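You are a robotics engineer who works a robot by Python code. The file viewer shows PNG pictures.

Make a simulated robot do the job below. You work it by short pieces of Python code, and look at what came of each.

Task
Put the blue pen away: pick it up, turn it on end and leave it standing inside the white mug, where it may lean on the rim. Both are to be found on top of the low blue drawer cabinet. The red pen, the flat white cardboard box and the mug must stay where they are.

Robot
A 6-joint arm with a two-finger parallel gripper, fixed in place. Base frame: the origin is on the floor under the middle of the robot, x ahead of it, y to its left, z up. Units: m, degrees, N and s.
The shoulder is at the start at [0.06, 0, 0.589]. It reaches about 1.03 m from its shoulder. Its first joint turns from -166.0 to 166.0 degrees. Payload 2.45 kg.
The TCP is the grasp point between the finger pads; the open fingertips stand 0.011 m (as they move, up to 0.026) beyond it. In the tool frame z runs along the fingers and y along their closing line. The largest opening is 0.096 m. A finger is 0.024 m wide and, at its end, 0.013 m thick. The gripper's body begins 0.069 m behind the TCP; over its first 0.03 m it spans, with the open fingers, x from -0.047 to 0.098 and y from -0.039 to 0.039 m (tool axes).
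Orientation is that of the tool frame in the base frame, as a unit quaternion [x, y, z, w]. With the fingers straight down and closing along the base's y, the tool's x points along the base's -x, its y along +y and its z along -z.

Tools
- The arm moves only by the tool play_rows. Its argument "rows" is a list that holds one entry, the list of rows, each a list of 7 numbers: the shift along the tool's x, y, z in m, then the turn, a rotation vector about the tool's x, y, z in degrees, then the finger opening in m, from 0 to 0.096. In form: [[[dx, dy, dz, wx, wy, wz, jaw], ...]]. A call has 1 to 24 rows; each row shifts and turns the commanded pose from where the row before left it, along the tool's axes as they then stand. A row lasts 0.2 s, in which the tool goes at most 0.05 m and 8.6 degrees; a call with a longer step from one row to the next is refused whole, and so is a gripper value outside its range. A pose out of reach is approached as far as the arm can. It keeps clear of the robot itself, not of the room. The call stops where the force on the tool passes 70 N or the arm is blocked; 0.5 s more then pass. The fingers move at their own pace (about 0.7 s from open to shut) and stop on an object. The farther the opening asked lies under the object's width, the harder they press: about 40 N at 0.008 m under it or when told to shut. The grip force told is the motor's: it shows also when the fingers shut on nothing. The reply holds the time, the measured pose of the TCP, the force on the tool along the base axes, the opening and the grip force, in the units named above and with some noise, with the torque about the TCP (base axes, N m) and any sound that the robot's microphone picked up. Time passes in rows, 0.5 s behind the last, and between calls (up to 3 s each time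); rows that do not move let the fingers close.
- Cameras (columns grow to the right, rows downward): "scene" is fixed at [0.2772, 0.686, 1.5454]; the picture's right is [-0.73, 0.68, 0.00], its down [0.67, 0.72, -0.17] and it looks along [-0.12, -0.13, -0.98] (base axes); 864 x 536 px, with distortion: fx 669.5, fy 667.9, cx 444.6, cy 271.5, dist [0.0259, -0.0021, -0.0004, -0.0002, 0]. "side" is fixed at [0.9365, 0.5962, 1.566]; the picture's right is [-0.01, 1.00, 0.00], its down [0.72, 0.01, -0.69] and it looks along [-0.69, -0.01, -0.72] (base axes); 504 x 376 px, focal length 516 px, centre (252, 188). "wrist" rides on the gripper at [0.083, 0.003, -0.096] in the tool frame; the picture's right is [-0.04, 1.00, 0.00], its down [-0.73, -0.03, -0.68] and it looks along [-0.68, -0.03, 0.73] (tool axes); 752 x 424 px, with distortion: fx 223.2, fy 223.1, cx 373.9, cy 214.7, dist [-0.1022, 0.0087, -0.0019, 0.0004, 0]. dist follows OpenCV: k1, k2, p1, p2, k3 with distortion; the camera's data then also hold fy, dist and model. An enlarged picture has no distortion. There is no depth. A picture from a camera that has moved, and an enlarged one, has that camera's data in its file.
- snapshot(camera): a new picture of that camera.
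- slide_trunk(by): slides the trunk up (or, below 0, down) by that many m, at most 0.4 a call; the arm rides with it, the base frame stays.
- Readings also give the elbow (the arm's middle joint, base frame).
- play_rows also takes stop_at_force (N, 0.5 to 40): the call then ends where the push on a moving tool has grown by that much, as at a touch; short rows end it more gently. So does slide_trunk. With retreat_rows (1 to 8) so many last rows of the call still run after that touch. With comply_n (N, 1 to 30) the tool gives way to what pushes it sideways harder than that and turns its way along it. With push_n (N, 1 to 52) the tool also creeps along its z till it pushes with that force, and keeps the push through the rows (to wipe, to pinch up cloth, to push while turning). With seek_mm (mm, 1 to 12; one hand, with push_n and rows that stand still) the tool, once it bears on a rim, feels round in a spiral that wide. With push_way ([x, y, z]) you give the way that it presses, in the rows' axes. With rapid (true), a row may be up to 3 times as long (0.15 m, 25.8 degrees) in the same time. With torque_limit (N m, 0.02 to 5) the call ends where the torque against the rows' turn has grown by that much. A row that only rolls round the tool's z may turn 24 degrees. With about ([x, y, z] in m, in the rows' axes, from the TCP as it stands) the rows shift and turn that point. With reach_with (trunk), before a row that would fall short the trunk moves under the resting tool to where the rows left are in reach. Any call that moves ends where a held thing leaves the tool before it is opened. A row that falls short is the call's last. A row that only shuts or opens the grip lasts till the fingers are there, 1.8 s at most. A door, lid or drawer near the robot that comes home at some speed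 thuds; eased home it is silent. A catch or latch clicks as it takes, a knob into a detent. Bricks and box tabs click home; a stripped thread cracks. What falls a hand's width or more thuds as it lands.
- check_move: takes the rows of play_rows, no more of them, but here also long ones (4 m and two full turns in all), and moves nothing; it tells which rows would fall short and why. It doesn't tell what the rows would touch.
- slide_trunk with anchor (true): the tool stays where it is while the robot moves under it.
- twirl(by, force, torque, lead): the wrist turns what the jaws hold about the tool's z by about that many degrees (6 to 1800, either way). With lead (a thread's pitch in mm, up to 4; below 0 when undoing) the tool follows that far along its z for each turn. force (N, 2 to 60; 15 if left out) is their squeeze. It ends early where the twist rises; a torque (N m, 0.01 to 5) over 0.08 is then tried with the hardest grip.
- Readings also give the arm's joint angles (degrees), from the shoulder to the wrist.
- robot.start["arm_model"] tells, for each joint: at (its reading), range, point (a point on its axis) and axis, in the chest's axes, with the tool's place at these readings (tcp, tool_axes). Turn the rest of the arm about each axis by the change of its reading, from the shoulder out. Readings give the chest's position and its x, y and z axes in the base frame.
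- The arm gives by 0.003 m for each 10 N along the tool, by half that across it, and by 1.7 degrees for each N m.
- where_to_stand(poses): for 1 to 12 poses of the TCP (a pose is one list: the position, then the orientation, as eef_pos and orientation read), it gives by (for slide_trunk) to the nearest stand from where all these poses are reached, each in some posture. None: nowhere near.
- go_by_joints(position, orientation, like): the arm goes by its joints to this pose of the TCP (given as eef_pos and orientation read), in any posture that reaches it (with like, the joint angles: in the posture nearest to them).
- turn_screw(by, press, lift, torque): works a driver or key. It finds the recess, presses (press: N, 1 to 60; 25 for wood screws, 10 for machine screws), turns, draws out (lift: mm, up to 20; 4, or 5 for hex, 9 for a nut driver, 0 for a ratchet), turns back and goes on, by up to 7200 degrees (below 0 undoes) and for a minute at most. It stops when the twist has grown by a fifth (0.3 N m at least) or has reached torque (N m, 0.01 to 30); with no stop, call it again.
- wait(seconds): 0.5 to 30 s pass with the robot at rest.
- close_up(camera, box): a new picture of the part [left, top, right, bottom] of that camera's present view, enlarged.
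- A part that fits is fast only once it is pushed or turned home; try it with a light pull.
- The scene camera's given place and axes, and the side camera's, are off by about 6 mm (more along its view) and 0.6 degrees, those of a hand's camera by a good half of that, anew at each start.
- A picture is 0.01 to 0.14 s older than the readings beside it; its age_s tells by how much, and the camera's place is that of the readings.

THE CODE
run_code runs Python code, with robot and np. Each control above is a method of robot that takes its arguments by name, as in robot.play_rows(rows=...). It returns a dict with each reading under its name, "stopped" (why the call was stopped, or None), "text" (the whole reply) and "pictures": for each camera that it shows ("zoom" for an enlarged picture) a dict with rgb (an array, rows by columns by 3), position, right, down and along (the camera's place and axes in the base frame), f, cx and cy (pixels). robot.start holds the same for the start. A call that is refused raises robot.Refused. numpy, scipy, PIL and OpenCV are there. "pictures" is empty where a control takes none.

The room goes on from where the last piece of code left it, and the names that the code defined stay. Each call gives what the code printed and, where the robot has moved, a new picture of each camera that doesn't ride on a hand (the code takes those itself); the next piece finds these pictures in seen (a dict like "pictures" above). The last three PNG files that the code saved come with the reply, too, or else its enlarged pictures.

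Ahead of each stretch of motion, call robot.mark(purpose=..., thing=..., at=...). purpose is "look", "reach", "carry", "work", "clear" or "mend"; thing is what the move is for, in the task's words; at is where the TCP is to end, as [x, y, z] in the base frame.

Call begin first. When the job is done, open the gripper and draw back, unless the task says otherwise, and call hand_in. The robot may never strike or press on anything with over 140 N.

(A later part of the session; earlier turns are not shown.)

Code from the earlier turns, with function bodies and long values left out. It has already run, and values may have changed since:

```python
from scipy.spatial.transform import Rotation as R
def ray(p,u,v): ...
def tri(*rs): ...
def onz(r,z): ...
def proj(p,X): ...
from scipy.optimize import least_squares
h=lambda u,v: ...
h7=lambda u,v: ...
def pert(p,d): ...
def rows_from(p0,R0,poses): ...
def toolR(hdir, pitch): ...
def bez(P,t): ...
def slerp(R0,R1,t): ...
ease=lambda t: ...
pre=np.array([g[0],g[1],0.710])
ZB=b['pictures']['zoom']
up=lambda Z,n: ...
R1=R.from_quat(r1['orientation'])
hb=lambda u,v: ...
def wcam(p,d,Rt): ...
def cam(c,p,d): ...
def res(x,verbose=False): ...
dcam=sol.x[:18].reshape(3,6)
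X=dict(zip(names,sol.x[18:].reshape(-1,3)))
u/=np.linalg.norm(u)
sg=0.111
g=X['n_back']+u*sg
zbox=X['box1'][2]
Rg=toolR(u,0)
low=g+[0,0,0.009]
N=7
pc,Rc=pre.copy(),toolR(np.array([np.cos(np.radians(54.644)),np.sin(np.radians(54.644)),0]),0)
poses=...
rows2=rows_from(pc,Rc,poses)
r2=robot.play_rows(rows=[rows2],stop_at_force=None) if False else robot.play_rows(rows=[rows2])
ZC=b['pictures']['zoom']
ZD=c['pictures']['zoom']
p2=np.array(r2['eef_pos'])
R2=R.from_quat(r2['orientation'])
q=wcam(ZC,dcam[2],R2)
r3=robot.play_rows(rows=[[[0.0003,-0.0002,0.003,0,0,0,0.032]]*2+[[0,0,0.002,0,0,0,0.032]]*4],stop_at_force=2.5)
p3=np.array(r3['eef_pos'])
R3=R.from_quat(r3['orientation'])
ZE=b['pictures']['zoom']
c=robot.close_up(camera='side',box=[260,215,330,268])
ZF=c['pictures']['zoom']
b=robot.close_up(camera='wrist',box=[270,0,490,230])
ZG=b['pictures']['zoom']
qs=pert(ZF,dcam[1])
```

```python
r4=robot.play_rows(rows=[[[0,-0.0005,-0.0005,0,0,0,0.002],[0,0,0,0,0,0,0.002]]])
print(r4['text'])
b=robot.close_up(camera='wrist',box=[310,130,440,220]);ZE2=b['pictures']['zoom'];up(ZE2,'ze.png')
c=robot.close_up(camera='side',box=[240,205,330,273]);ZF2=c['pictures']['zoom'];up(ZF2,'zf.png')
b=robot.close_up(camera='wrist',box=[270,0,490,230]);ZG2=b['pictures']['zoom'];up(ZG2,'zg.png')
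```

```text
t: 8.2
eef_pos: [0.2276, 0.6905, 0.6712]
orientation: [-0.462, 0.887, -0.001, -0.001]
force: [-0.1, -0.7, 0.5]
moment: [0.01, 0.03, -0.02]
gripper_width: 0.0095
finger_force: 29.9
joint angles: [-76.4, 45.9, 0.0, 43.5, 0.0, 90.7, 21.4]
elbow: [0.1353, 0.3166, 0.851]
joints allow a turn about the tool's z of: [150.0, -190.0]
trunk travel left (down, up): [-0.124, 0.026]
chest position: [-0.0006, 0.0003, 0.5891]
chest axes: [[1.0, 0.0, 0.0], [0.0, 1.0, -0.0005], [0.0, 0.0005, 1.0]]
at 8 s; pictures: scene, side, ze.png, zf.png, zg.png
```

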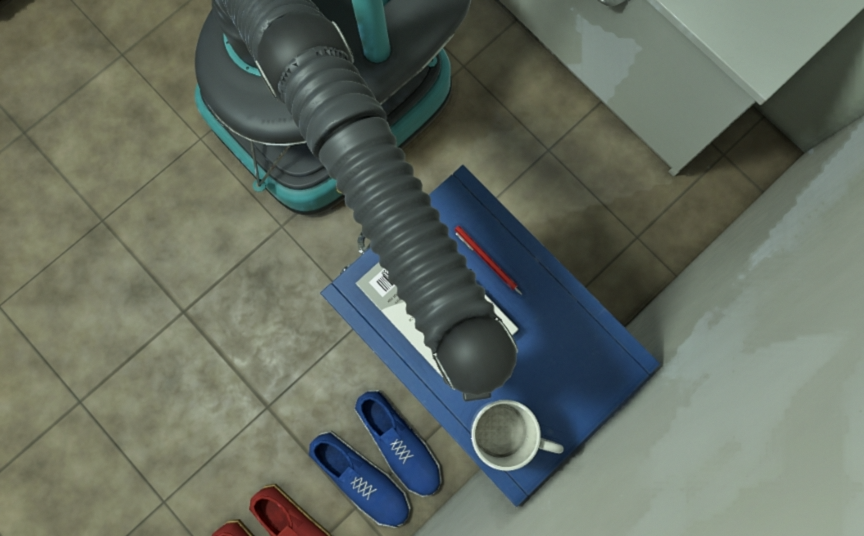

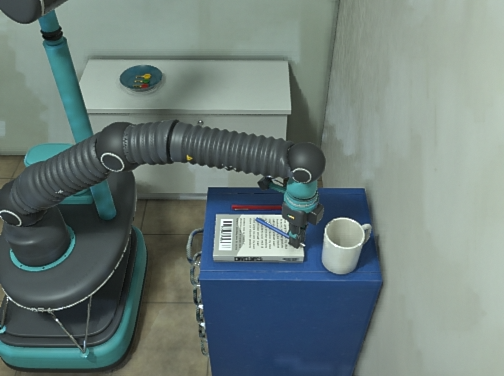

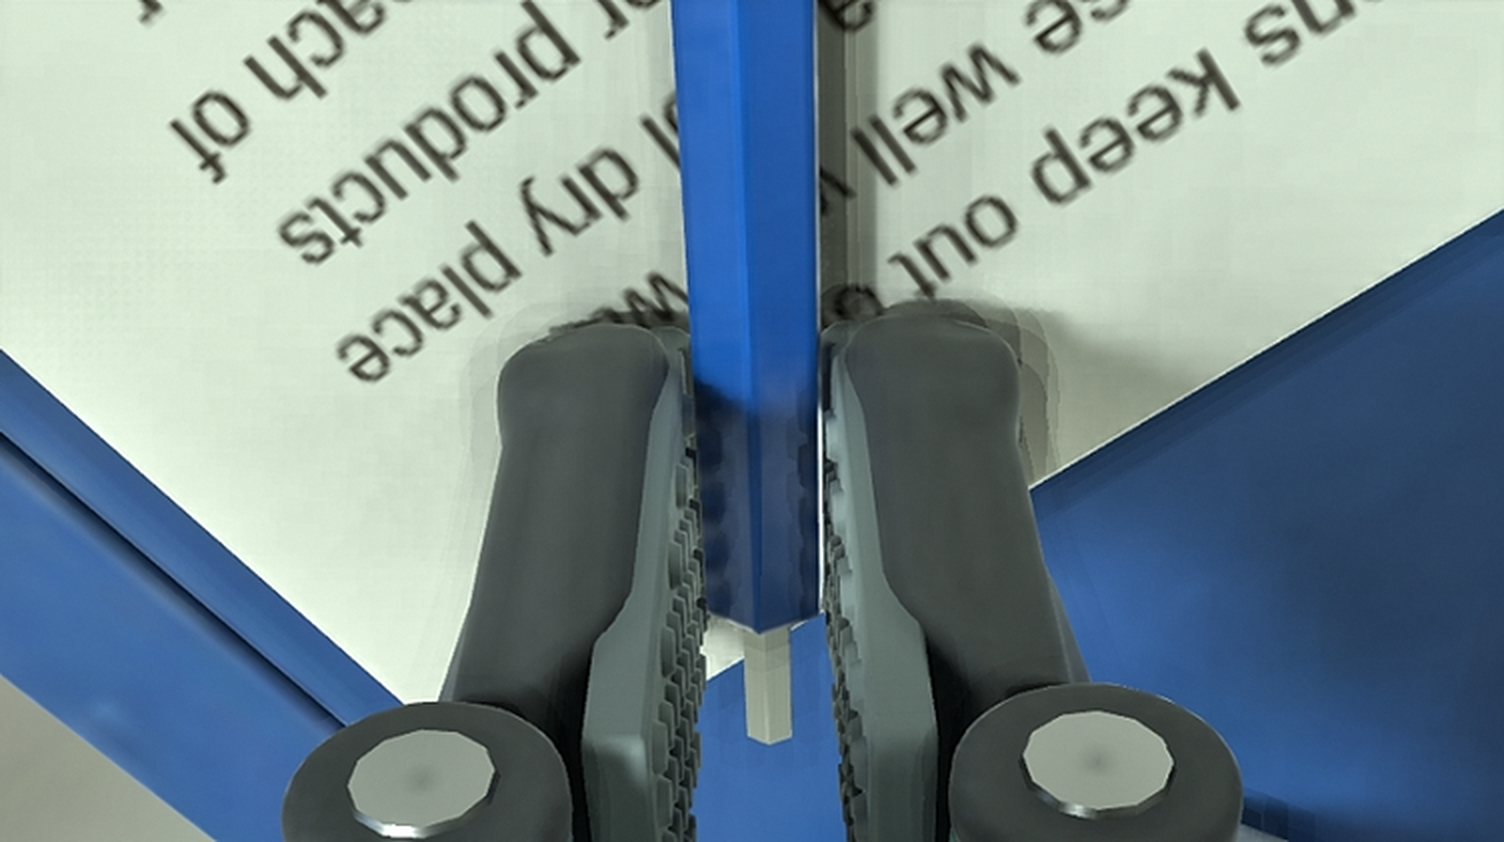

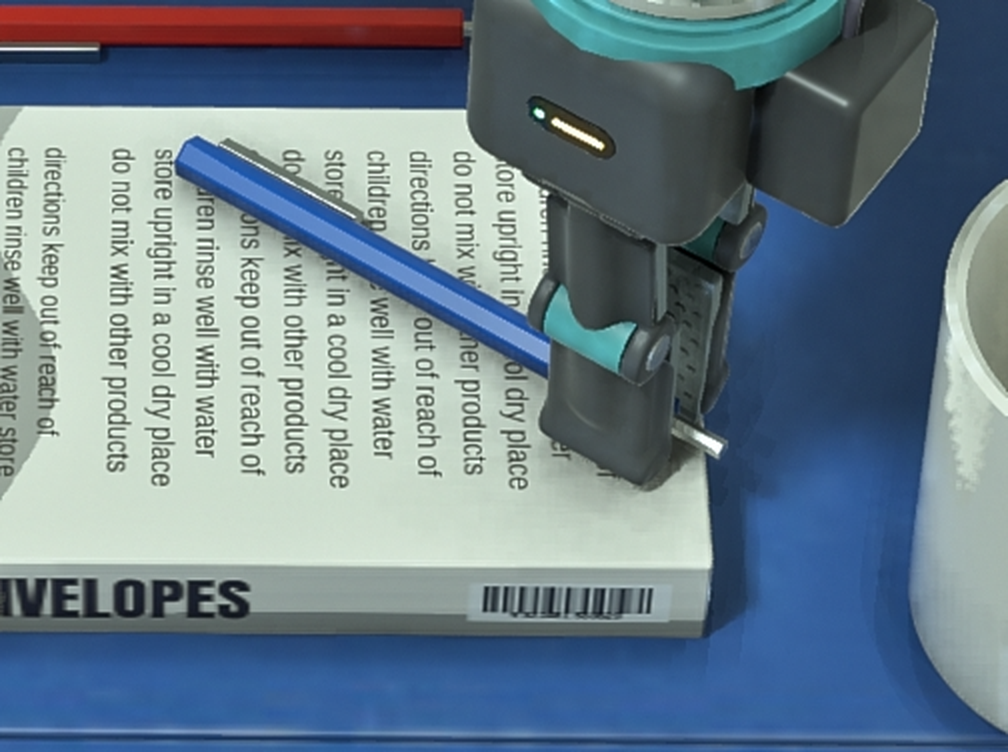

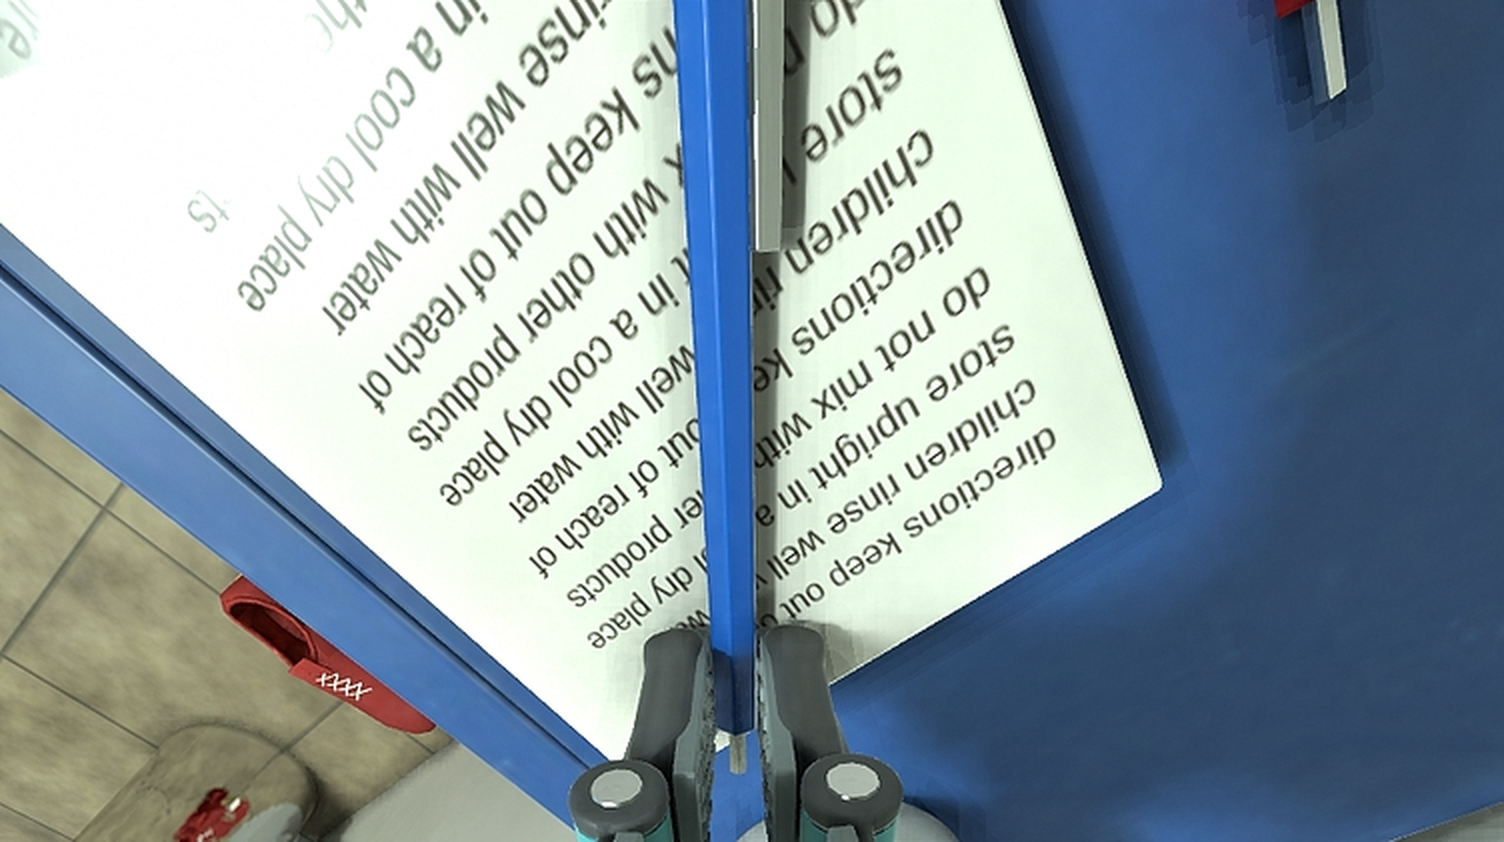

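```python
am=robot.start['arm_model'];AT=np.array(am['at']);PT=np.array(am['point']);AX=np.array(am['axis'])
chest=np.array([-0.0006,0.0003,0.5891])
def fk(q):
    p=np.array(am['tcp']);Rm=R.from_matrix(np.array(am['tool_axes']).T)
    for i in range(6,-1,-1):
        if i==2:continue
        r=R.from_rotvec(AX[i]/np.linalg.norm(AX[i])*np.radians(q[i]-AT[i]));p=PT[i]+r.apply(p-PT[i]);Rm=r*Rm
    return p+chest,Rm
def ik(p,Rt,q0):
    def f(q):
        a,b=fk(q);return np.r_[(a-p)*1000,np.degrees((b.inv()*Rt).as_rotvec())*3,(q-q0)*1e-3]
    return least_squares(f,q0).x
p4=np.array(r4['eef_pos']);R4=R.from_quat(r4['orientation'])
foot_t=np.array([0.111,0,0.0215])
mug=X['mug'].copy();mug[2]+=0.002
F0=p4+R4.apply(foot_t);print('foot',F0)
def hd(a):return np.array([np.cos(np.radians(a)),np.sin(np.radians(a)),0])
def carry(az,N=18,phi=72):
    hh=hd(az);F1=mug-0.007*hh+[0,0,0.016]
    out=[]
    for k in range(1,N+1):
        t=k/N;s=ease(t)
        F=bez([F0,F0+[0,0,0.085],F1-0.06*hh+[0,0,0.045],F1],s)
        w=np.clip((t-0.08)/0.92,0,1);w=0.5*ease(w)+0.5*w
        Rt=toolR(hd(55.05+(az-55.05)*w),phi*w)
        out.append((F,Rt))
    return out
for az in(55.05,45,65):
    q=np.array(r4['joint angles'],float);print(az)
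    path=carry(az);hh=hd(az)
    path2=path+[(path[-1][0]-[0,0,d],path[-1][1]) for d in(0.03,0.06,0.09,0.11)]
    for F,Rt in path2:
        p=F-Rt.apply(foot_t);q=ik(p,Rt,q)
        camc=p+Rt.apply([0.105,0,-0.085])
        print(np.round(q,0),'F',F,'dmug %.3f'%np.linalg.norm((F-mug)[:2]),'tcp',p,'camz %.3f'%camc[2])
```

```text
foot [0.164  0.5995 0.65  ]
55.05
[-76.  46.   0.  43.  -0.  91.  21.] F [0.164  0.5995 0.6519] dmug 0.209 tcp [0.2276 0.6905 0.6734] camz 0.758
[-76.  45.  -0.  44.  -0.  90.  21.] F [0.1641 0.5998 0.6576] dmug 0.208 tcp [0.2274 0.6904 0.6816] camz 0.764
[-77.  43.  -0.  45.  -2.  88.  22.] F [0.1646 0.6012 0.6665] dmug 0.207 tcp [0.2272 0.6907 0.696 ] camz 0.773
[-77.  41.  -0.  46.  -3.  85.  22.] F [0.166  0.6046 0.678 ] dmug 0.203 tcp [0.2274 0.6924 0.7141] camz 0.784
[-78.  39.  -0.  47.  -5.  83.  23.] F [0.1686 0.611  0.6912] dmug 0.196 tcp [0.2283 0.6965 0.7348] camz 0.797
[-78.  38.  -0.  46.  -6.  81.  23.] F [0.1727 0.621  0.7051] dmug 0.185 tcp [0.2303 0.7034 0.7568] camz 0.809
[-79.  37.  -0.  45.  -9.  78.  24.] F [0.1785 0.6349 0.7185] dmug 0.170 tcp [0.2333 0.7134 0.7787] camz 0.820
[-79.  37.  -0.  44. -11.  75.  25.] F [0.1859 0.6523 0.7305] dmug 0.152 tcp [0.2373 0.7258 0.7993] camz 0.829
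[-80.  37.  -0.  42. -14.  71.  26.] F [0.1945 0.6721 0.7401] dmug 0.130 tcp [0.2419 0.7399 0.8171] camz 0.834
[-80.  37.  -0.  42. -16.  67.  27.] F [0.2039 0.693  0.7468] dmug 0.107 tcp [0.2468 0.7544 0.8315] camz 0.835
[-81.  37.  -0.  44. -20.  61.  29.] F [0.2135 0.7135 0.7503] dmug 0.085 tcp [0.2515 0.7679 0.8418] camz 0.832
[-81.  36.  -0.  46. -24.  55.  32.] F [0.2227 0.7323 0.7507] dmug 0.064 tcp [0.2556 0.7794 0.8481] camz 0.826
[-81.  35.  -0.  50. -29.  48.  36.] F [0.2311 0.7484 0.7487] dmug 0.046 tcp [0.2589 0.7882 0.8508] camz 0.817
[-82.  34.  -0.  54. -35.  42.  42.] F [0.2381 0.7612 0.745 ] dmug 0.031 tcp [0.261  0.7939 0.8508] camz 0.806
[-82.  32.  -0.  59. -42.  37.  49.] F [0.2437 0.7706 0.7406] dmug 0.020 tcp [0.262  0.7968 0.8491] camz 0.795
[-82.  31.  -0.  63. -51.  33.  58.] F [0.2477 0.7769 0.7366] dmug 0.013 tcp [0.2619 0.7972 0.8469] camz 0.785
[-82.  30.  -0.  66. -60.  30.  66.] F [0.25   0.7804 0.7337] dmug 0.008 tcp [0.2607 0.7958 0.8452] camz 0.777
[-83.  29.  -0.  69. -68.  29.  75.] F [0.2508 0.7815 0.7327] dmug 0.007 tcp [0.2587 0.7929 0.8449] camz 0.771
[-83.  30.  -0.  73. -76.  27.  83.] F [0.2508 0.7815 0.7027] dmug 0.007 tcp [0.2587 0.7929 0.8149] camz 0.741
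[-83.  31.  -0.  76. -84.  26.  92.] F [0.2508 0.7815 0.6727] dmug 0.007 tcp [0.2587 0.7929 0.7849] camz 0.711
[-83.  32.  -0.  79. -91.  26. 101.] F [0.2508 0.7815 0.6427] dmug 0.007 tcp [0.2587 0.7929 0.7549] camz 0.681
[-83.  32.  -0.  81. -96.  26. 106.] F [0.2508 0.7815 0.6227] dmug 0.007 tcp [0.2587 0.7929 0.7349] camz 0.661
45
[-76.  46.  -0.  43.  -0.  91.  21.] F [0.164  0.5995 0.6519] dmug 0.209 tcp [0.2276 0.6905 0.6734] camz 0.758
[-76.  45.  -0.  44.  -0.  90.  22.] F [0.1641 0.5999 0.6576] dmug 0.208 tcp [0.2277 0.6902 0.6816] camz 0.764
[-77.  43.  -0.  46.  -2.  88.  22.] F [0.1645 0.6013 0.6665] dmug 0.207 tcp [0.228  0.6901 0.696 ] camz 0.773
[-77.  41.   0.  47.  -3.  85.  23.] F [0.1657 0.6049 0.678 ] dmug 0.203 tcp [0.2287 0.6915 0.7141] camz 0.784
[-78.  39.   0.  47.  -5.  83.  24.] F [0.1679 0.6116 0.6912] dmug 0.196 tcp [0.23   0.6954 0.7348] camz 0.797
[-78.  38.   0.  46.  -7.  81.  26.] F [0.1714 0.6221 0.7051] dmug 0.185 tcp [0.2322 0.7022 0.7568] camz 0.809
[-79.  38.   0.  45. -10.  79.  27.] F [0.1765 0.6366 0.7185] dmug 0.170 tcp [0.2353 0.7121 0.7787] camz 0.820
[-80.  38.   0.  43. -13.  76.  29.] F [0.1831 0.6546 0.7305] dmug 0.151 tcp [0.2391 0.7247 0.7993] camz 0.829
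[-80.  38.   0.  41. -16.  73.  31.] F [0.191  0.675  0.7401] dmug 0.129 tcp [0.2435 0.7389 0.8171] camz 0.834
[-81.  39.   0.  40. -20.  70.  33.] F [0.1999 0.6964 0.7468] dmug 0.106 tcp [0.2482 0.7536 0.8315] camz 0.835
[-82.  39.   0.  40. -24.  65.  36.] F [0.2092 0.7171 0.7503] dmug 0.084 tcp [0.2527 0.7672 0.8418] camz 0.832
[-82.  38.   0.  42. -29.  60.  40.] F [0.2185 0.7359 0.7507] dmug 0.063 tcp [0.2568 0.7787 0.8481] camz 0.826
[-83.  37.   0.  46. -35.  55.  45.] F [0.2273 0.7516 0.7487] dmug 0.045 tcp [0.26   0.7874 0.8508] camz 0.817
[-84.  36.   0.  50. -42.  50.  51.] F [0.235  0.7638 0.745 ] dmug 0.031 tcp [0.2623 0.7929 0.8508] camz 0.806
[-84.  35.   0.  54. -49.  46.  58.] F [0.2413 0.7726 0.7406] dmug 0.020 tcp [0.2634 0.7956 0.8491] camz 0.795
[-85.  34.   0.  58. -57.  43.  66.] F [0.246  0.7782 0.7366] dmug 0.013 tcp [0.2633 0.796  0.8469] camz 0.785
[-85.  34.   0.  61. -64.  42.  73.] F [0.2489 0.7813 0.7337] dmug 0.008 tcp [0.2621 0.7947 0.8452] camz 0.777
[-85.  33.   0.  64. -70.  41.  79.] F [0.2499 0.7823 0.7327] dmug 0.007 tcp [0.2597 0.7921 0.8449] camz 0.771
[-85.  33.   0.  68. -75.  40.  85.] F [0.2499 0.7823 0.7027] dmug 0.007 tcp [0.2597 0.7921 0.8149] camz 0.741
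[-85.  34.   0.  71. -80.  39.  92.] F [0.2499 0.7823 0.6727] dmug 0.007 tcp [0.2597 0.7921 0.7849] camz 0.711
[-85.  35.   0.  74. -85.  38.  98.] F [0.2499 0.7823 0.6427] dmug 0.007 tcp [0.2597 0.7921 0.7549] camz 0.681
[-85.  35.   0.  76. -88.  38. 102.] F [0.2499 0.7823 0.6227] dmug 0.007 tcp [0.2597 0.7921 0.7349] camz 0.661
65
[-76.  46.  -0.  43.  -0.  91.  21.] F [0.164  0.5995 0.6519] dmug 0.209 tcp [0.2276 0.6905 0.6734] camz 0.758
[-77.  45.  -0.  44.  -0.  90.  21.] F [0.1641 0.5998 0.6576] dmug 0.208 tcp [0.2271 0.6906 0.6816] camz 0.764
[-77.  43.  -0.  45.  -2.  88.  21.] F [0.1648 0.6011 0.6665] dmug 0.207 tcp [0.2264 0.6912 0.696 ] camz 0.773
[-77.  41.  -0.  46.  -3.  85.  21.] F [0.1664 0.6044 0.678 ] dmug 0.203 tcp [0.2261 0.6933 0.7141] camz 0.784
[-78.  39.  -0.  47.  -4.  83.  21.] F [0.1694 0.6105 0.6912] dmug 0.196 tcp [0.2267 0.6977 0.7348] camz 0.797
[-78.  38.  -0.  46.  -6.  81.  21.] F [0.1741 0.6202 0.7051] dmug 0.186 tcp [0.2285 0.7048 0.7568] camz 0.809
[-79.  37.  -0.  45.  -8.  78.  21.] F [0.1807 0.6336 0.7185] dmug 0.171 tcp [0.2315 0.7148 0.7787] camz 0.820
[-79.  37.  -0.  44.  -9.  74.  21.] F [0.189  0.6505 0.7305] dmug 0.152 tcp [0.2356 0.7272 0.7993] camz 0.829
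[-79.  37.  -0.  44. -11.  70.  21.] F [0.1984 0.6698 0.7401] dmug 0.130 tcp [0.2404 0.7411 0.8171] camz 0.834
[-79.  36.  -0.  44. -13.  64.  21.] F [0.2084 0.6904 0.7468] dmug 0.107 tcp [0.2456 0.7554 0.8315] camz 0.835
[-80.  35.  -0.  46. -15.  58.  22.] F [0.2183 0.7108 0.7503] dmug 0.085 tcp [0.2505 0.7688 0.8418] camz 0.832
[-80.  34.  -0.  49. -17.  51.  23.] F [0.2274 0.7296 0.7507] dmug 0.064 tcp [0.2546 0.7802 0.8481] camz 0.826
[-80.  33.  -0.  53. -20.  43.  25.] F [0.2353 0.746  0.7487] dmug 0.046 tcp [0.2577 0.789  0.8508] camz 0.817
[-80.  32.  -0.  57. -24.  36.  29.] F [0.2416 0.7592 0.745 ] dmug 0.031 tcp [0.2596 0.7948 0.8508] camz 0.806
[-80.  31.  -0.  62. -30.  29.  34.] F [0.2463 0.7691 0.7406] dmug 0.020 tcp [0.2604 0.7977 0.8491] camz 0.795
[-80.  29.  -0.  66. -38.  24.  42.] F [0.2495 0.7758 0.7366] dmug 0.013 tcp [0.2602 0.7981 0.8469] camz 0.785
[-80.  28.  -0.  70. -48.  19.  51.] F [0.2513 0.7797 0.7337] dmug 0.008 tcp [0.2593 0.7966 0.8452] camz 0.777
[-80.  27.  -0.  73. -59.  16.  62.] F [0.2519 0.7809 0.7327] dmug 0.007 tcp [0.2577 0.7935 0.8449] camz 0.771
[-80.  28.  -0.  76. -73.  15.  77.] F [0.2519 0.7809 0.7027] dmug 0.007 tcp [0.2577 0.7935 0.8149] camz 0.741
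[-80.  29.  -0.  79. -88.  14.  93.] F [0.2519 0.7809 0.6727] dmug 0.007 tcp [0.2577 0.7935 0.7849] camz 0.711
[ -80.   30.   -0.   82. -104.   14.  109.] F [0.2519 0.7809 0.6427] dmug 0.007 tcp [0.2577 0.7935 0.7549] camz 0.681
[ -80.   31.   -0.   84. -113.   15.  118.] F [0.2519 0.7809 0.6227] dmug 0.007 tcp [0.2577 0.7935 0.7349] camz 0.661
at 8 s; pictures: none, as the robot has not moved
```

```python
az=53;hh=hd(az)
path=carry(az,N=19)
poses=[(F-Rt.apply(foot_t),Rt,0.002) for F,Rt in path]
pcmd=np.array([0.2265,0.6903,0.6714])
rows5=rows_from(pcmd,Rg,poses)
print(np.round([[np.linalg.norm(r[:3]),np.linalg.norm(r[3:6])] for r in rows5],3).T)
ck=robot.check_move(rows=[rows5])['text'];print(ck)
assert 'every row' in ck
end=poses[-1][0]-[0,0,0.107]
robot.mark(purpose='carry',thing='blue pen into the white mug',at=[float(v) for v in end])
r5=robot.play_rows(rows=[rows5]);print(r5['text']);print(poses[-1][0],poses[-1][1].as_quat())
w5=robot.snapshot(camera='wrist');W5=w5['pictures']['wrist'];up(W5,'w5.png')
c=robot.close_up(camera='side',box=[270,150,400,280]);ZH=c['pictures']['zoom'];up(ZH,'zh.png')
c=robot.close_up(camera='scene',box=[440,370,580,490]);ZI=c['pictures']['zoom'];up(ZI,'zi.png')
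```

```text
[[0.002 0.007 0.013 0.017 0.019 0.021 0.023 0.023 0.023 0.021 0.019 0.015
  0.012 0.008 0.005 0.003 0.002 0.002 0.003]
 [0.003 1.056 2.627 3.186 3.71  4.18  4.582 4.903 5.132 5.262 5.289 5.212
  5.034 4.76  4.398 3.962 3.464 2.921 2.35 ]]
every row is in reach
t: 12.4
eef_pos: [0.2581, 0.7921, 0.8456]
orientation: [-0.363, 0.723, 0.263, 0.525]
force: [-0.1, -0.4, 0.8]
moment: [-0.01, -0.04, -0.02]
gripper_width: 0.0095
finger_force: 29.4
joint angles: [-83.4, 30.0, 0.0, 68.1, -68.0, 31.0, 75.0]
elbow: [0.0893, 0.2411, 0.9283]
joints allow a turn about the tool's z of: [90.0, -250.0]
trunk travel left (down, up): [-0.124, 0.026]
chest position: [-0.0006, 0.0003, 0.5891]
chest axes: [[1.0, 0.0, 0.0], [0.0, 1.0, -0.0004], [0.0, 0.0004, 1.0]]
[0.2589 0.7928 0.8449] [-0.361   0.724   0.2623  0.526 ]
at 12 s; pictures: scene, side, w5.png, zh.png, zi.png
```

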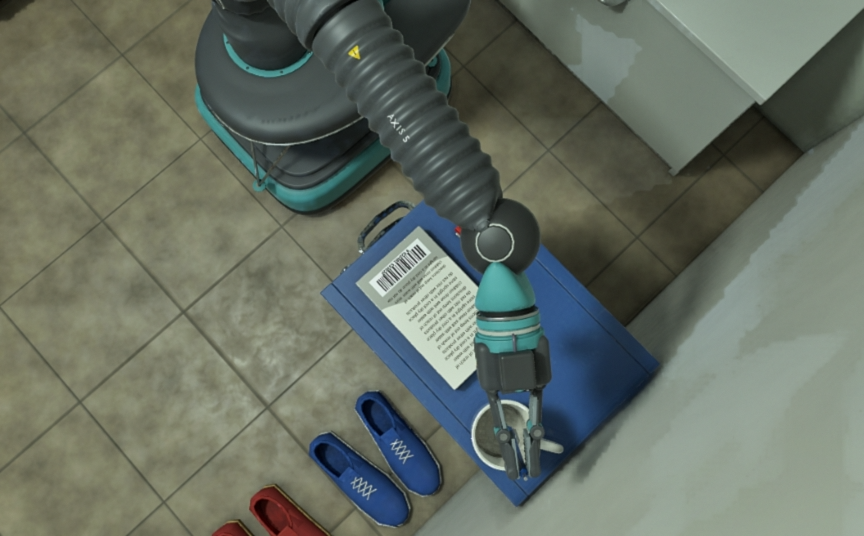

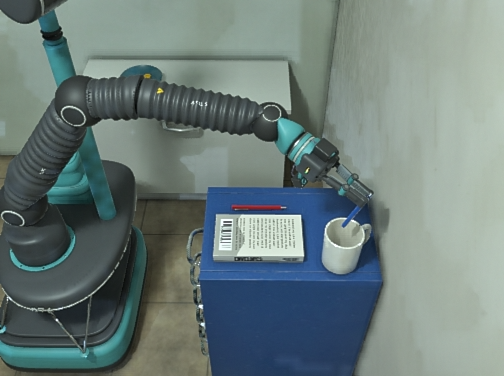

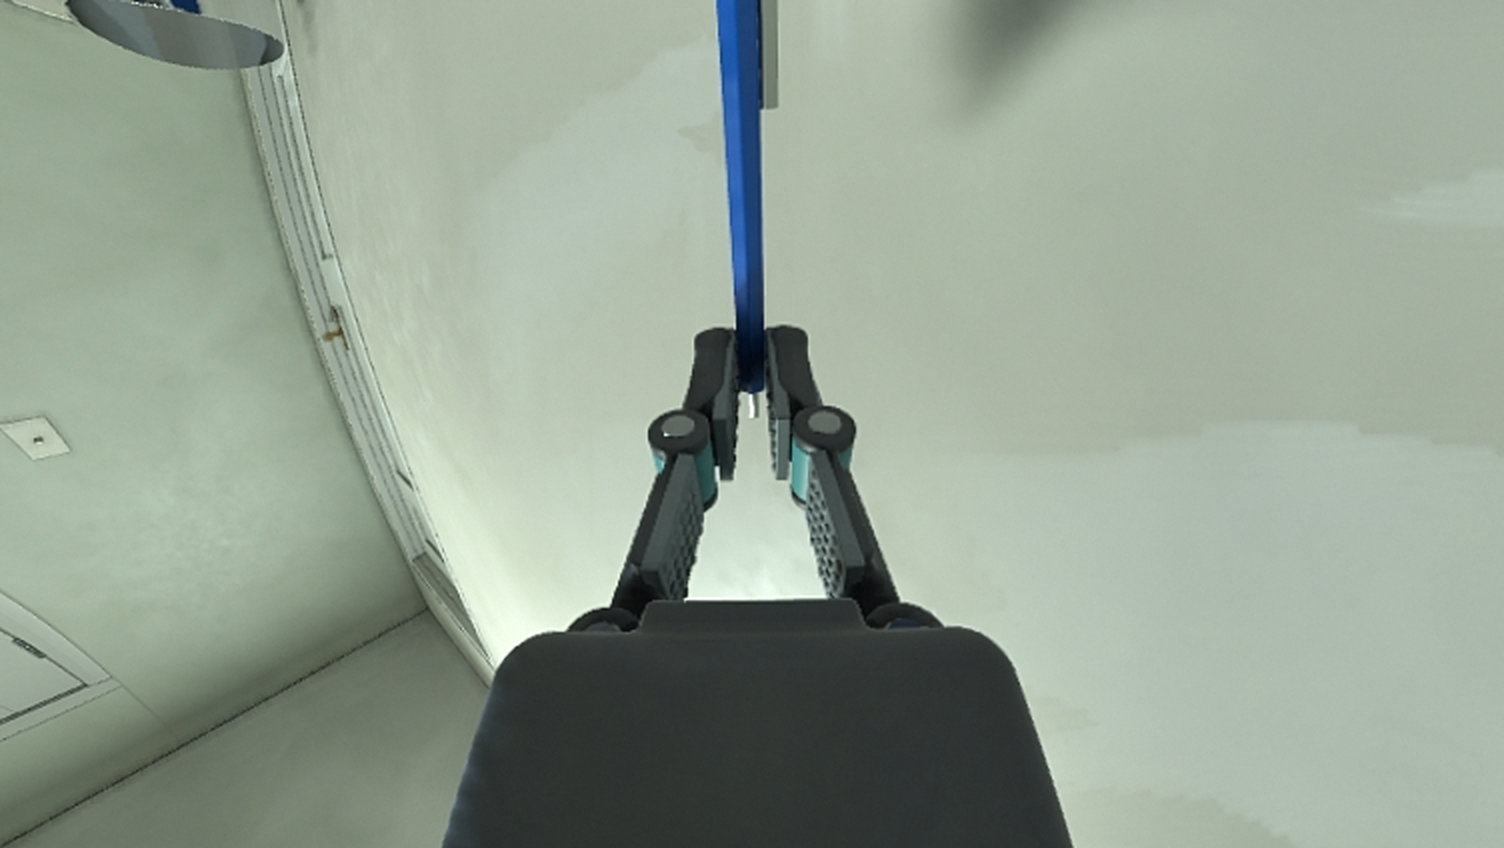

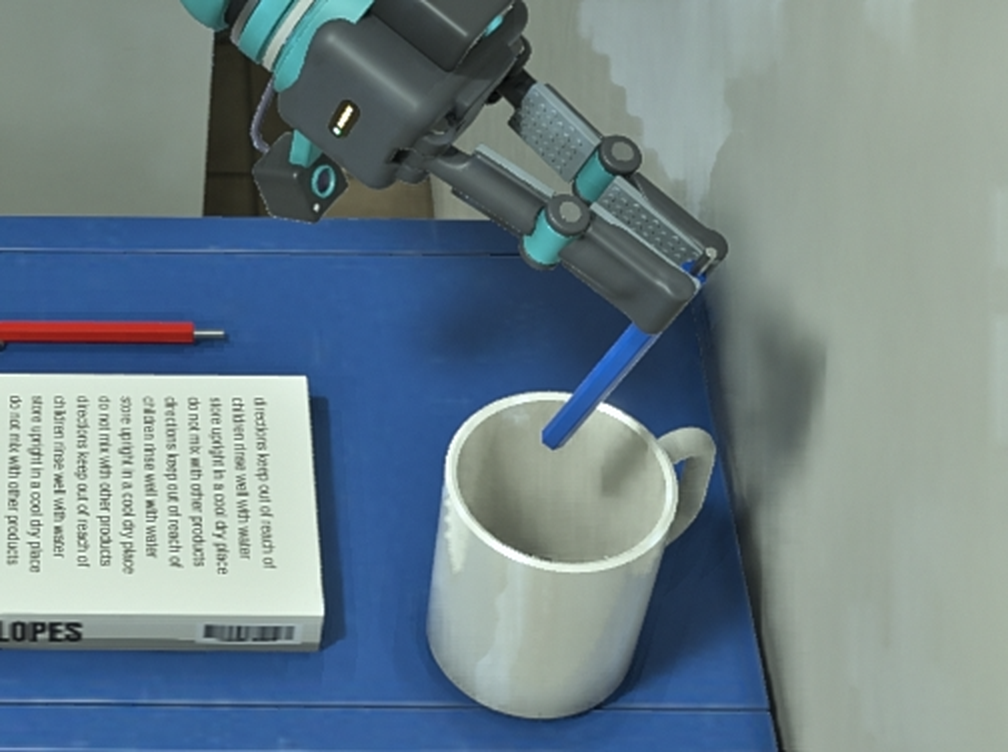

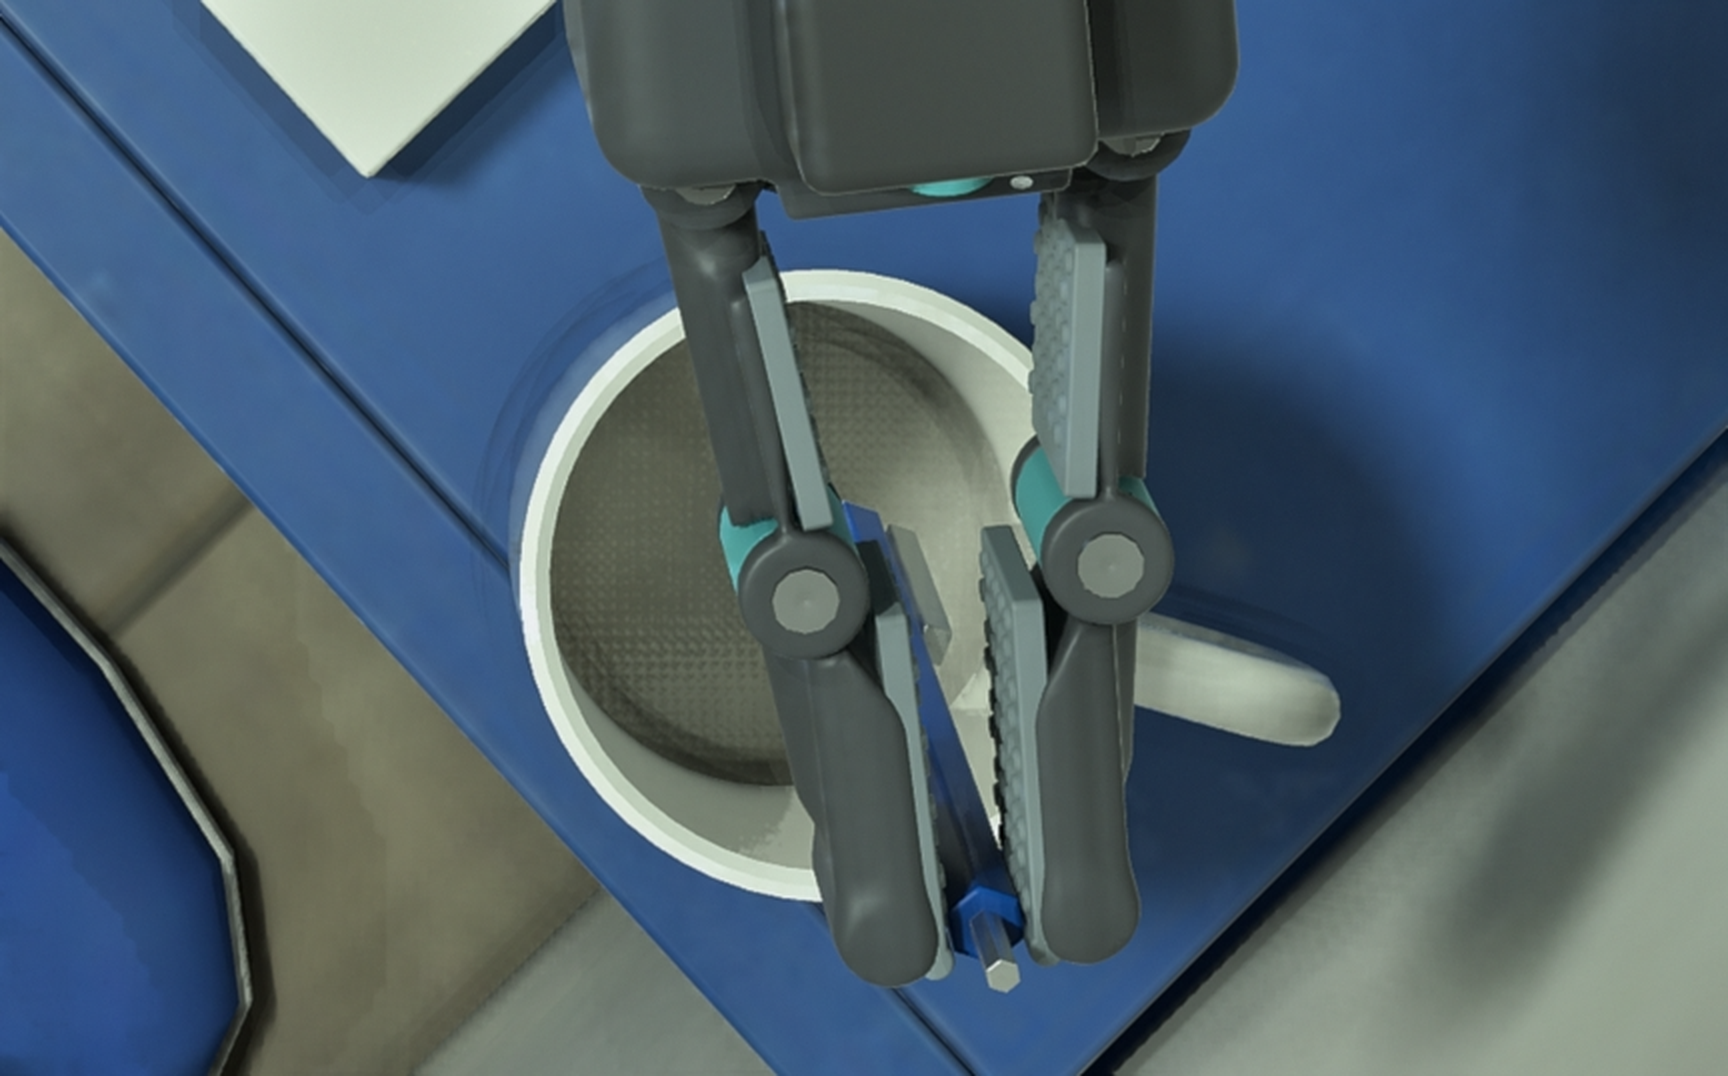

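```python
p5=np.array(r5['eef_pos']);R5=R.from_quat(r5['orientation'])
qh=pert(ZH,dcam[1]);qi=pert(ZI,dcam[0])
Ft=tri(ray(qh,*h(549,440)),ray(qi,*h(855,525)));Tt=tri(ray(qh,*h(711,254)),ray(qi,*h(1002,975)))
print('foot',Ft,'model',p5+R5.apply(foot_t),'rel mug',Ft[0]-X['mug'])
print('tip',Tt,'model',p5+R5.apply([-0.0225,0,0.0215]))
print('mug now',tri(ray(qh,*h(561,482)),ray(qi,*h(828,586))),X['mug'])
vv=np.array([-hh[1],hh[0],0])
for P in(Ft[0],Tt[0]):print((P-X['mug'])@hh,(P-X['mug'])@vv,(P-X['mug'])[2])
print('cam corner',proj(qh,p5+R5.apply([0.098,-0.02,-0.095]))*2,proj(qh,p5+R5.apply([0.083,0,-0.096]))*2)
```

```text
foot (array([0.2477, 0.7814, 0.7298]), [0.0006375118970031885, 0.0006375118970031781]) model [0.2498 0.7809 0.7334] rel mug [-0.0071 -0.0059  0.015 ]
tip (array([0.2741, 0.8145, 0.8575]), [0.00042899966236084895, 0.0004289996623610462]) model [0.2745 0.8141 0.8603]
mug now (array([0.2556, 0.7865, 0.7155]), [0.0004030891763471371, 0.0004030891763475496]) [0.2548 0.7873 0.7147]
-0.00899685046508805 0.0021469232980064266 0.015045698552618725
0.033322071779192296 0.0010188978732122455 0.14274553385182165
cam corner [[282.4513 245.9886]] [[324.8437 190.6955]]
at 12 s; pictures: none, as the robot has not moved
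```

```python
pc5,Rc5=poses[-1][0],poses[-1][1]
tgt=pc5+0.0005*hh-0.0015*vv-[0,0,0.092]
N=7
ps=[(pc5+(tgt-pc5)*(0.7*ease(k/N)+0.3*k/N),Rc5,0.002) for k in range(1,N+1)]
r6=robot.play_rows(rows=[rows_from(pc5,Rc5,ps)]);print(r6['text'])
if r6['stopped'] is None and np.linalg.norm(r6['force'])<2.5:
    ps=[(tgt-[0,0,d],Rc5,0.002) for d in(0.003,0.006,0.008,0.010,0.012,0.014,0.016,0.018,0.020)]
    r7=robot.play_rows(rows=[rows_from(tgt,Rc5,ps)],stop_at_force=2.0);print(r7['text'])
w7=robot.snapshot(camera='wrist');W7=w7['pictures']['wrist'];up(W7,'w7.png')
c=robot.close_up(camera='side',box=[270,180,390,280]);ZH2=c['pictures']['zoom'];up(ZH2,'zh.png')
c=robot.close_up(camera='scene',box=[440,370,580,490]);ZI2=c['pictures']['zoom'];up(ZI2,'zi.png')
```

```text
t: 14.3
eef_pos: [0.2592, 0.792, 0.7516]
orientation: [-0.363, 0.723, 0.263, 0.525]
force: [-0.4, 0.6, -0.2]
moment: [-0.04, 0.01, 0.0]
gripper_width: 0.0095
finger_force: 29.5
joint angles: [-83.3, 31.8, 0.0, 79.0, -90.3, 28.4, 100.5]
elbow: [0.0891, 0.2528, 0.9198]
joints allow a turn about the tool's z of: [70.0, -270.0]
trunk travel left (down, up): [-0.124, 0.026]
chest position: [-0.0006, 0.0003, 0.5892]
chest axes: [[1.0, 0.0, 0.0], [0.0, 1.0, -0.0004], [0.0, 0.0004, 1.0]]
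t: 16.2
eef_pos: [0.2596, 0.791, 0.7403]
orientation: [-0.363, 0.724, 0.262, 0.524]
force: [-0.4, -0.6, 1.0]
moment: [-0.04, 0.04, -0.02]
gripper_width: 0.0095
finger_force: 29.1
joint angles: [-83.2, 32.4, 0.0, 80.0, -93.0, 28.4, 103.5]
elbow: [0.0895, 0.2541, 0.9207]
joints allow a turn about the tool's z of: [70.0, -270.0]
trunk travel left (down, up): [-0.124, 0.026]
chest position: [-0.0006, 0.0002, 0.5891]
chest axes: [[1.0, 0.0, 0.0], [0.0, 1.0, -0.0003], [0.0, 0.0003, 1.0]]
stopped in row 7: the force on the tool changed by as much as was asked; the commanded pose now lies on the row's line, as far along as the tool got
at 16 s; pictures: scene, side, w7.png, zh.png, zi.png
```

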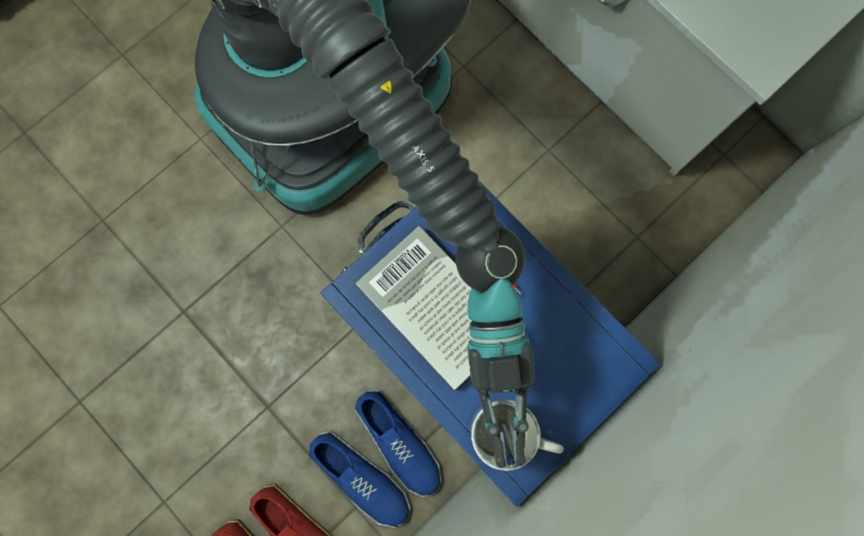

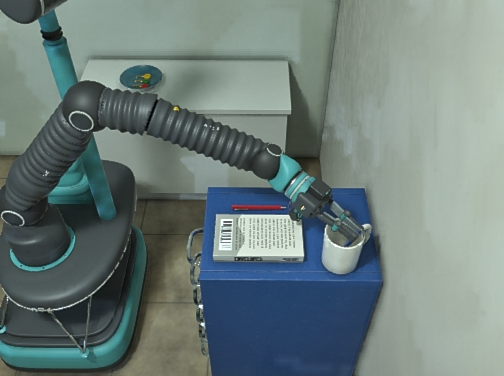

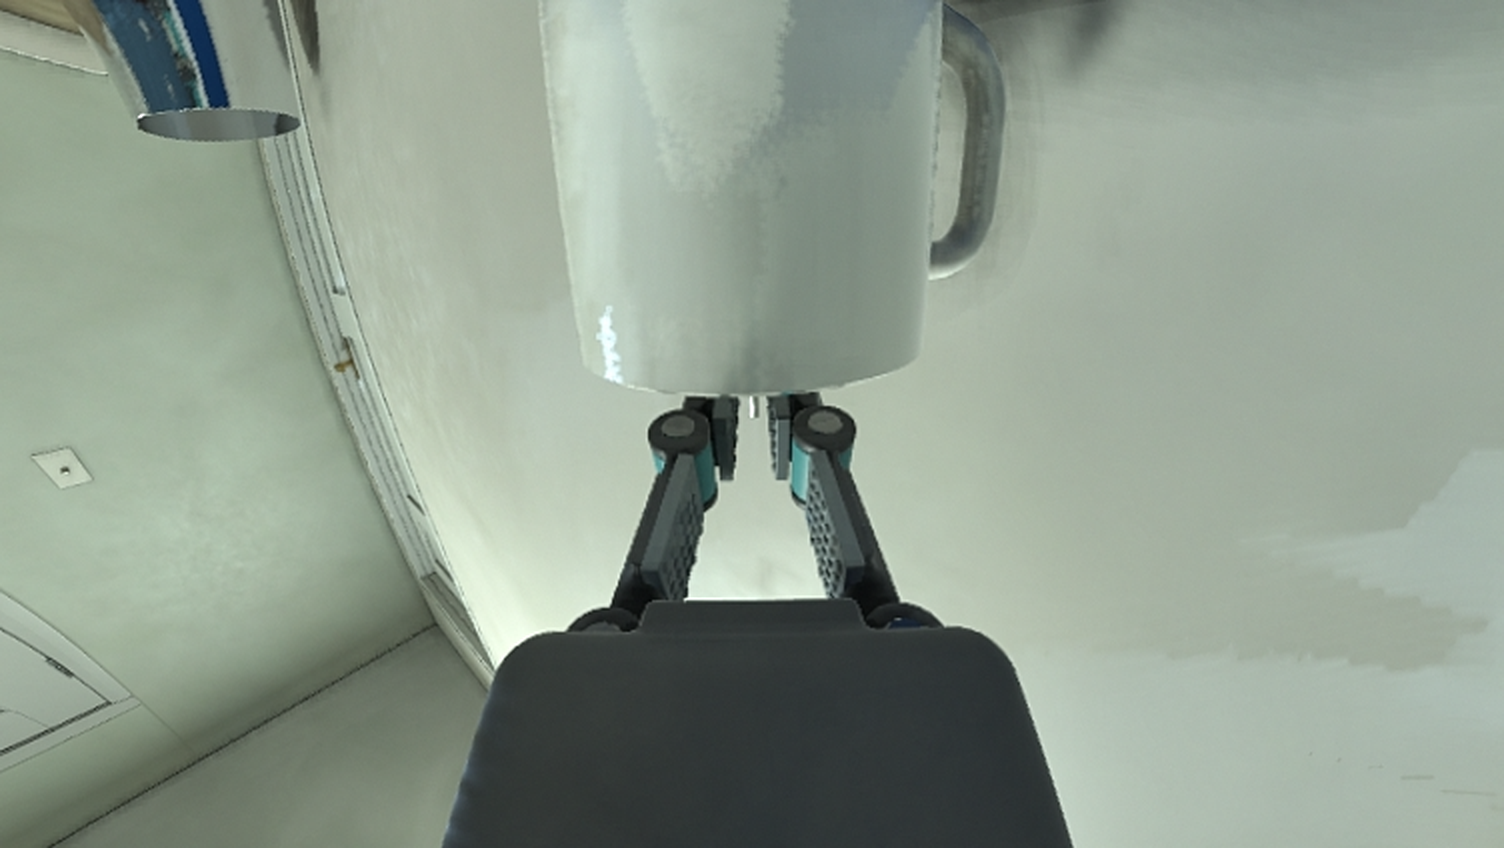

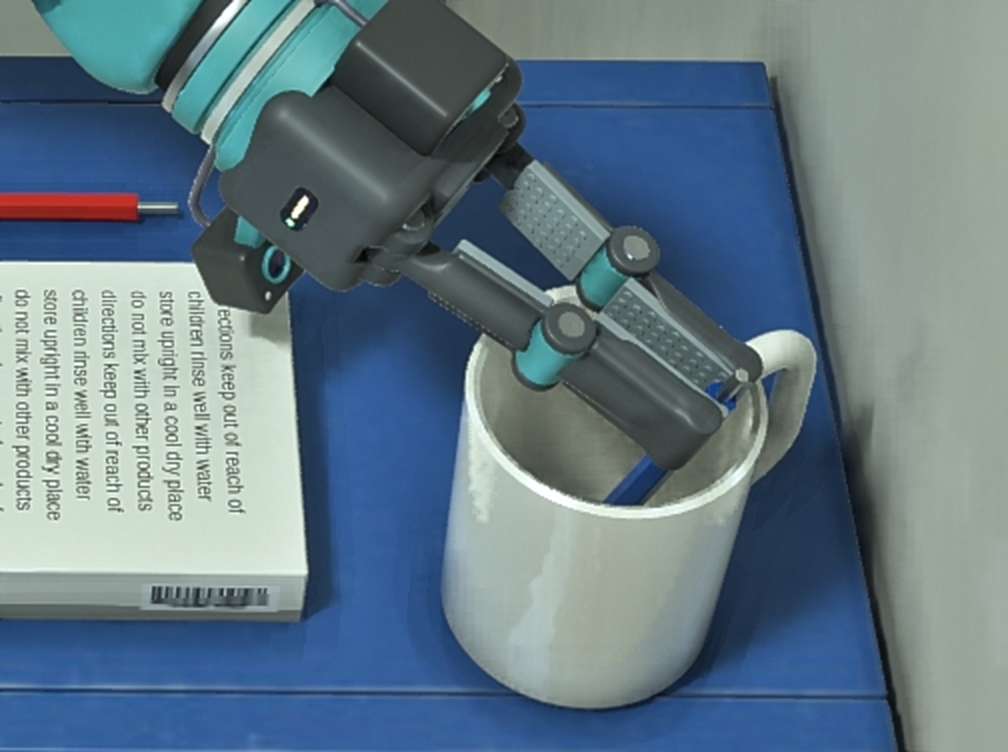

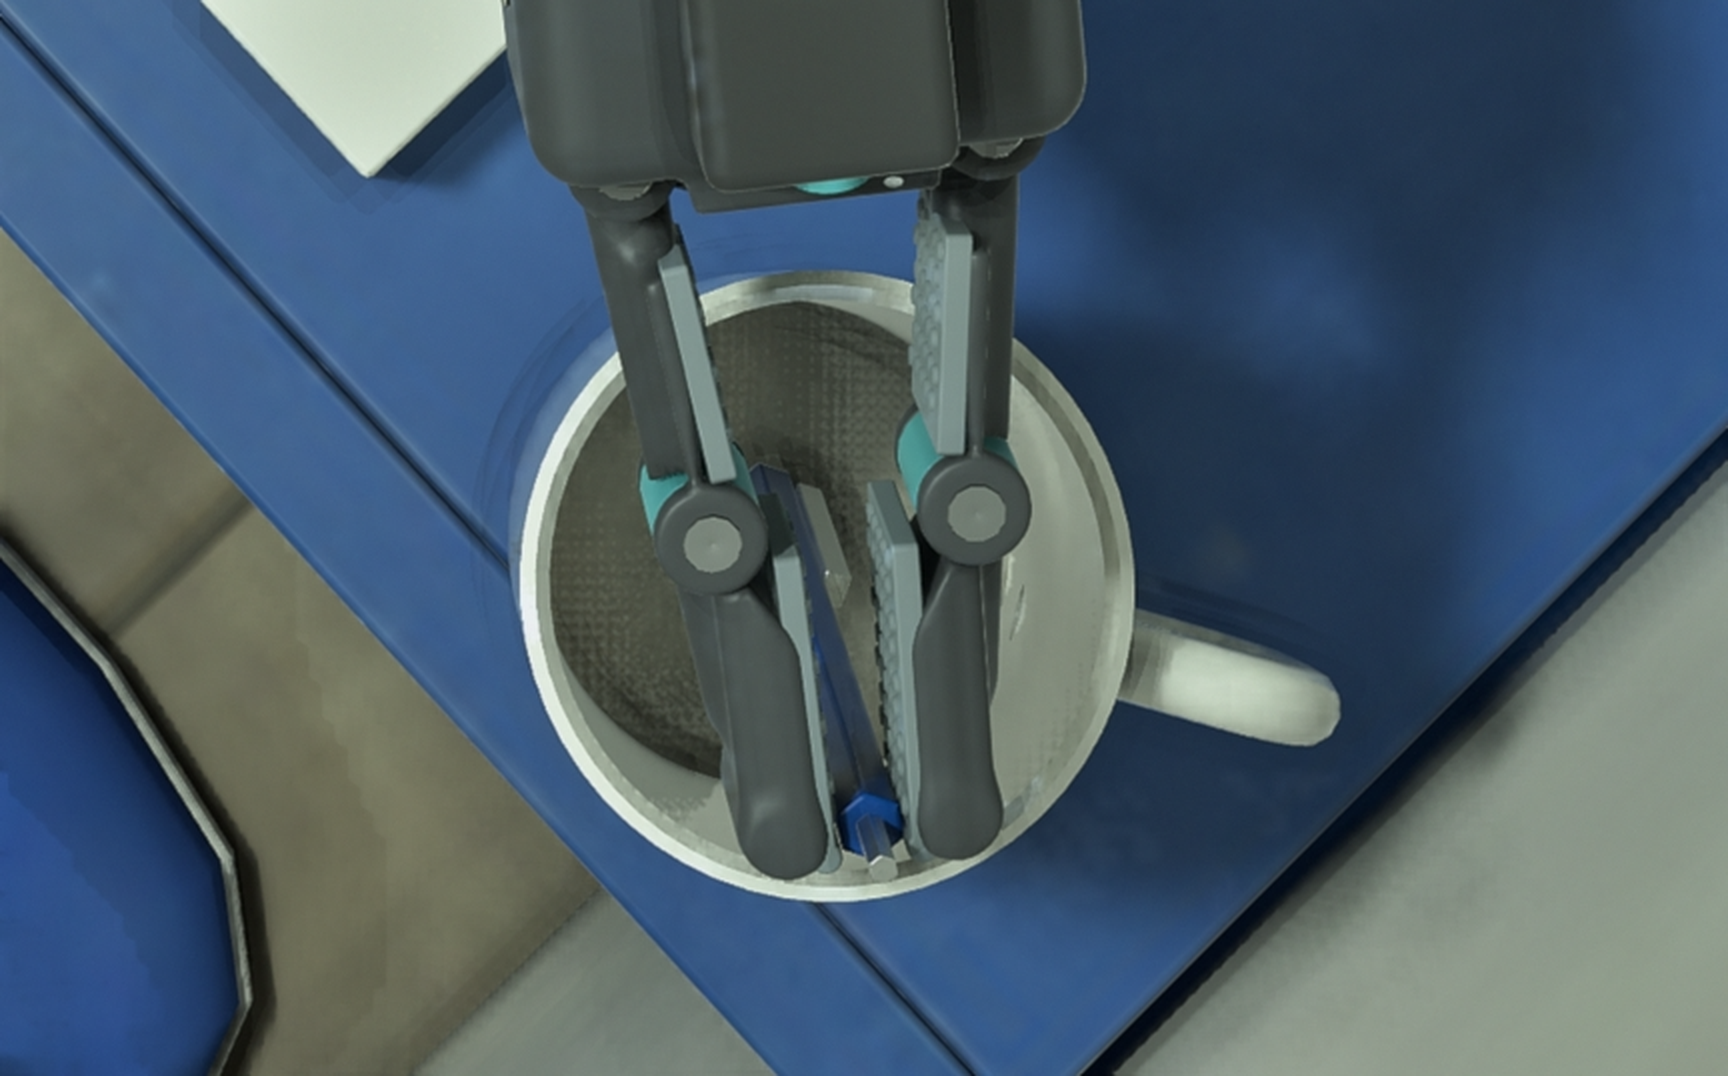

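```python
p7=np.array(r7['eef_pos']);R7=R.from_quat(r7['orientation'])
away=p7-0.10*hh+[0,0,0.12]
robot.mark(purpose='clear',thing='blue pen',at=[float(v) for v in away])
r8=robot.play_rows(rows=[[[0,0,0,0,0,0,0.024]]]);print(r8['text'])
c=robot.close_up(camera='side',box=[270,180,390,280]);ZH3=c['pictures']['zoom'];up(ZH3,'zh.png')
c=robot.close_up(camera='scene',box=[440,370,580,490]);ZI3=c['pictures']['zoom'];up(ZI3,'zi.png')
```

```text
t: 16.9
eef_pos: [0.26, 0.7919, 0.7406]
orientation: [-0.364, 0.724, 0.263, 0.524]
force: [0.6, -0.1, 0.2]
mean force: [0.16, 0.15, 0.88]
moment: [-0.01, 0.0, -0.02]
gripper_width: 0.0236
finger_force: 0.3
joint angles: [-83.2, 32.5, 0.0, 79.9, -92.8, 28.4, 103.4]
elbow: [0.09, 0.2554, 0.9198]
joints allow a turn about the tool's z of: [70.0, -270.0]
trunk travel left (down, up): [-0.124, 0.026]
chest position: [-0.0006, 0.0003, 0.5891]
chest axes: [[1.0, 0.0, 0.0], [0.0, 1.0, -0.0004], [0.0, 0.0004, 1.0]]
at 17 s; pictures: scene, side, zh.png, zi.png
```

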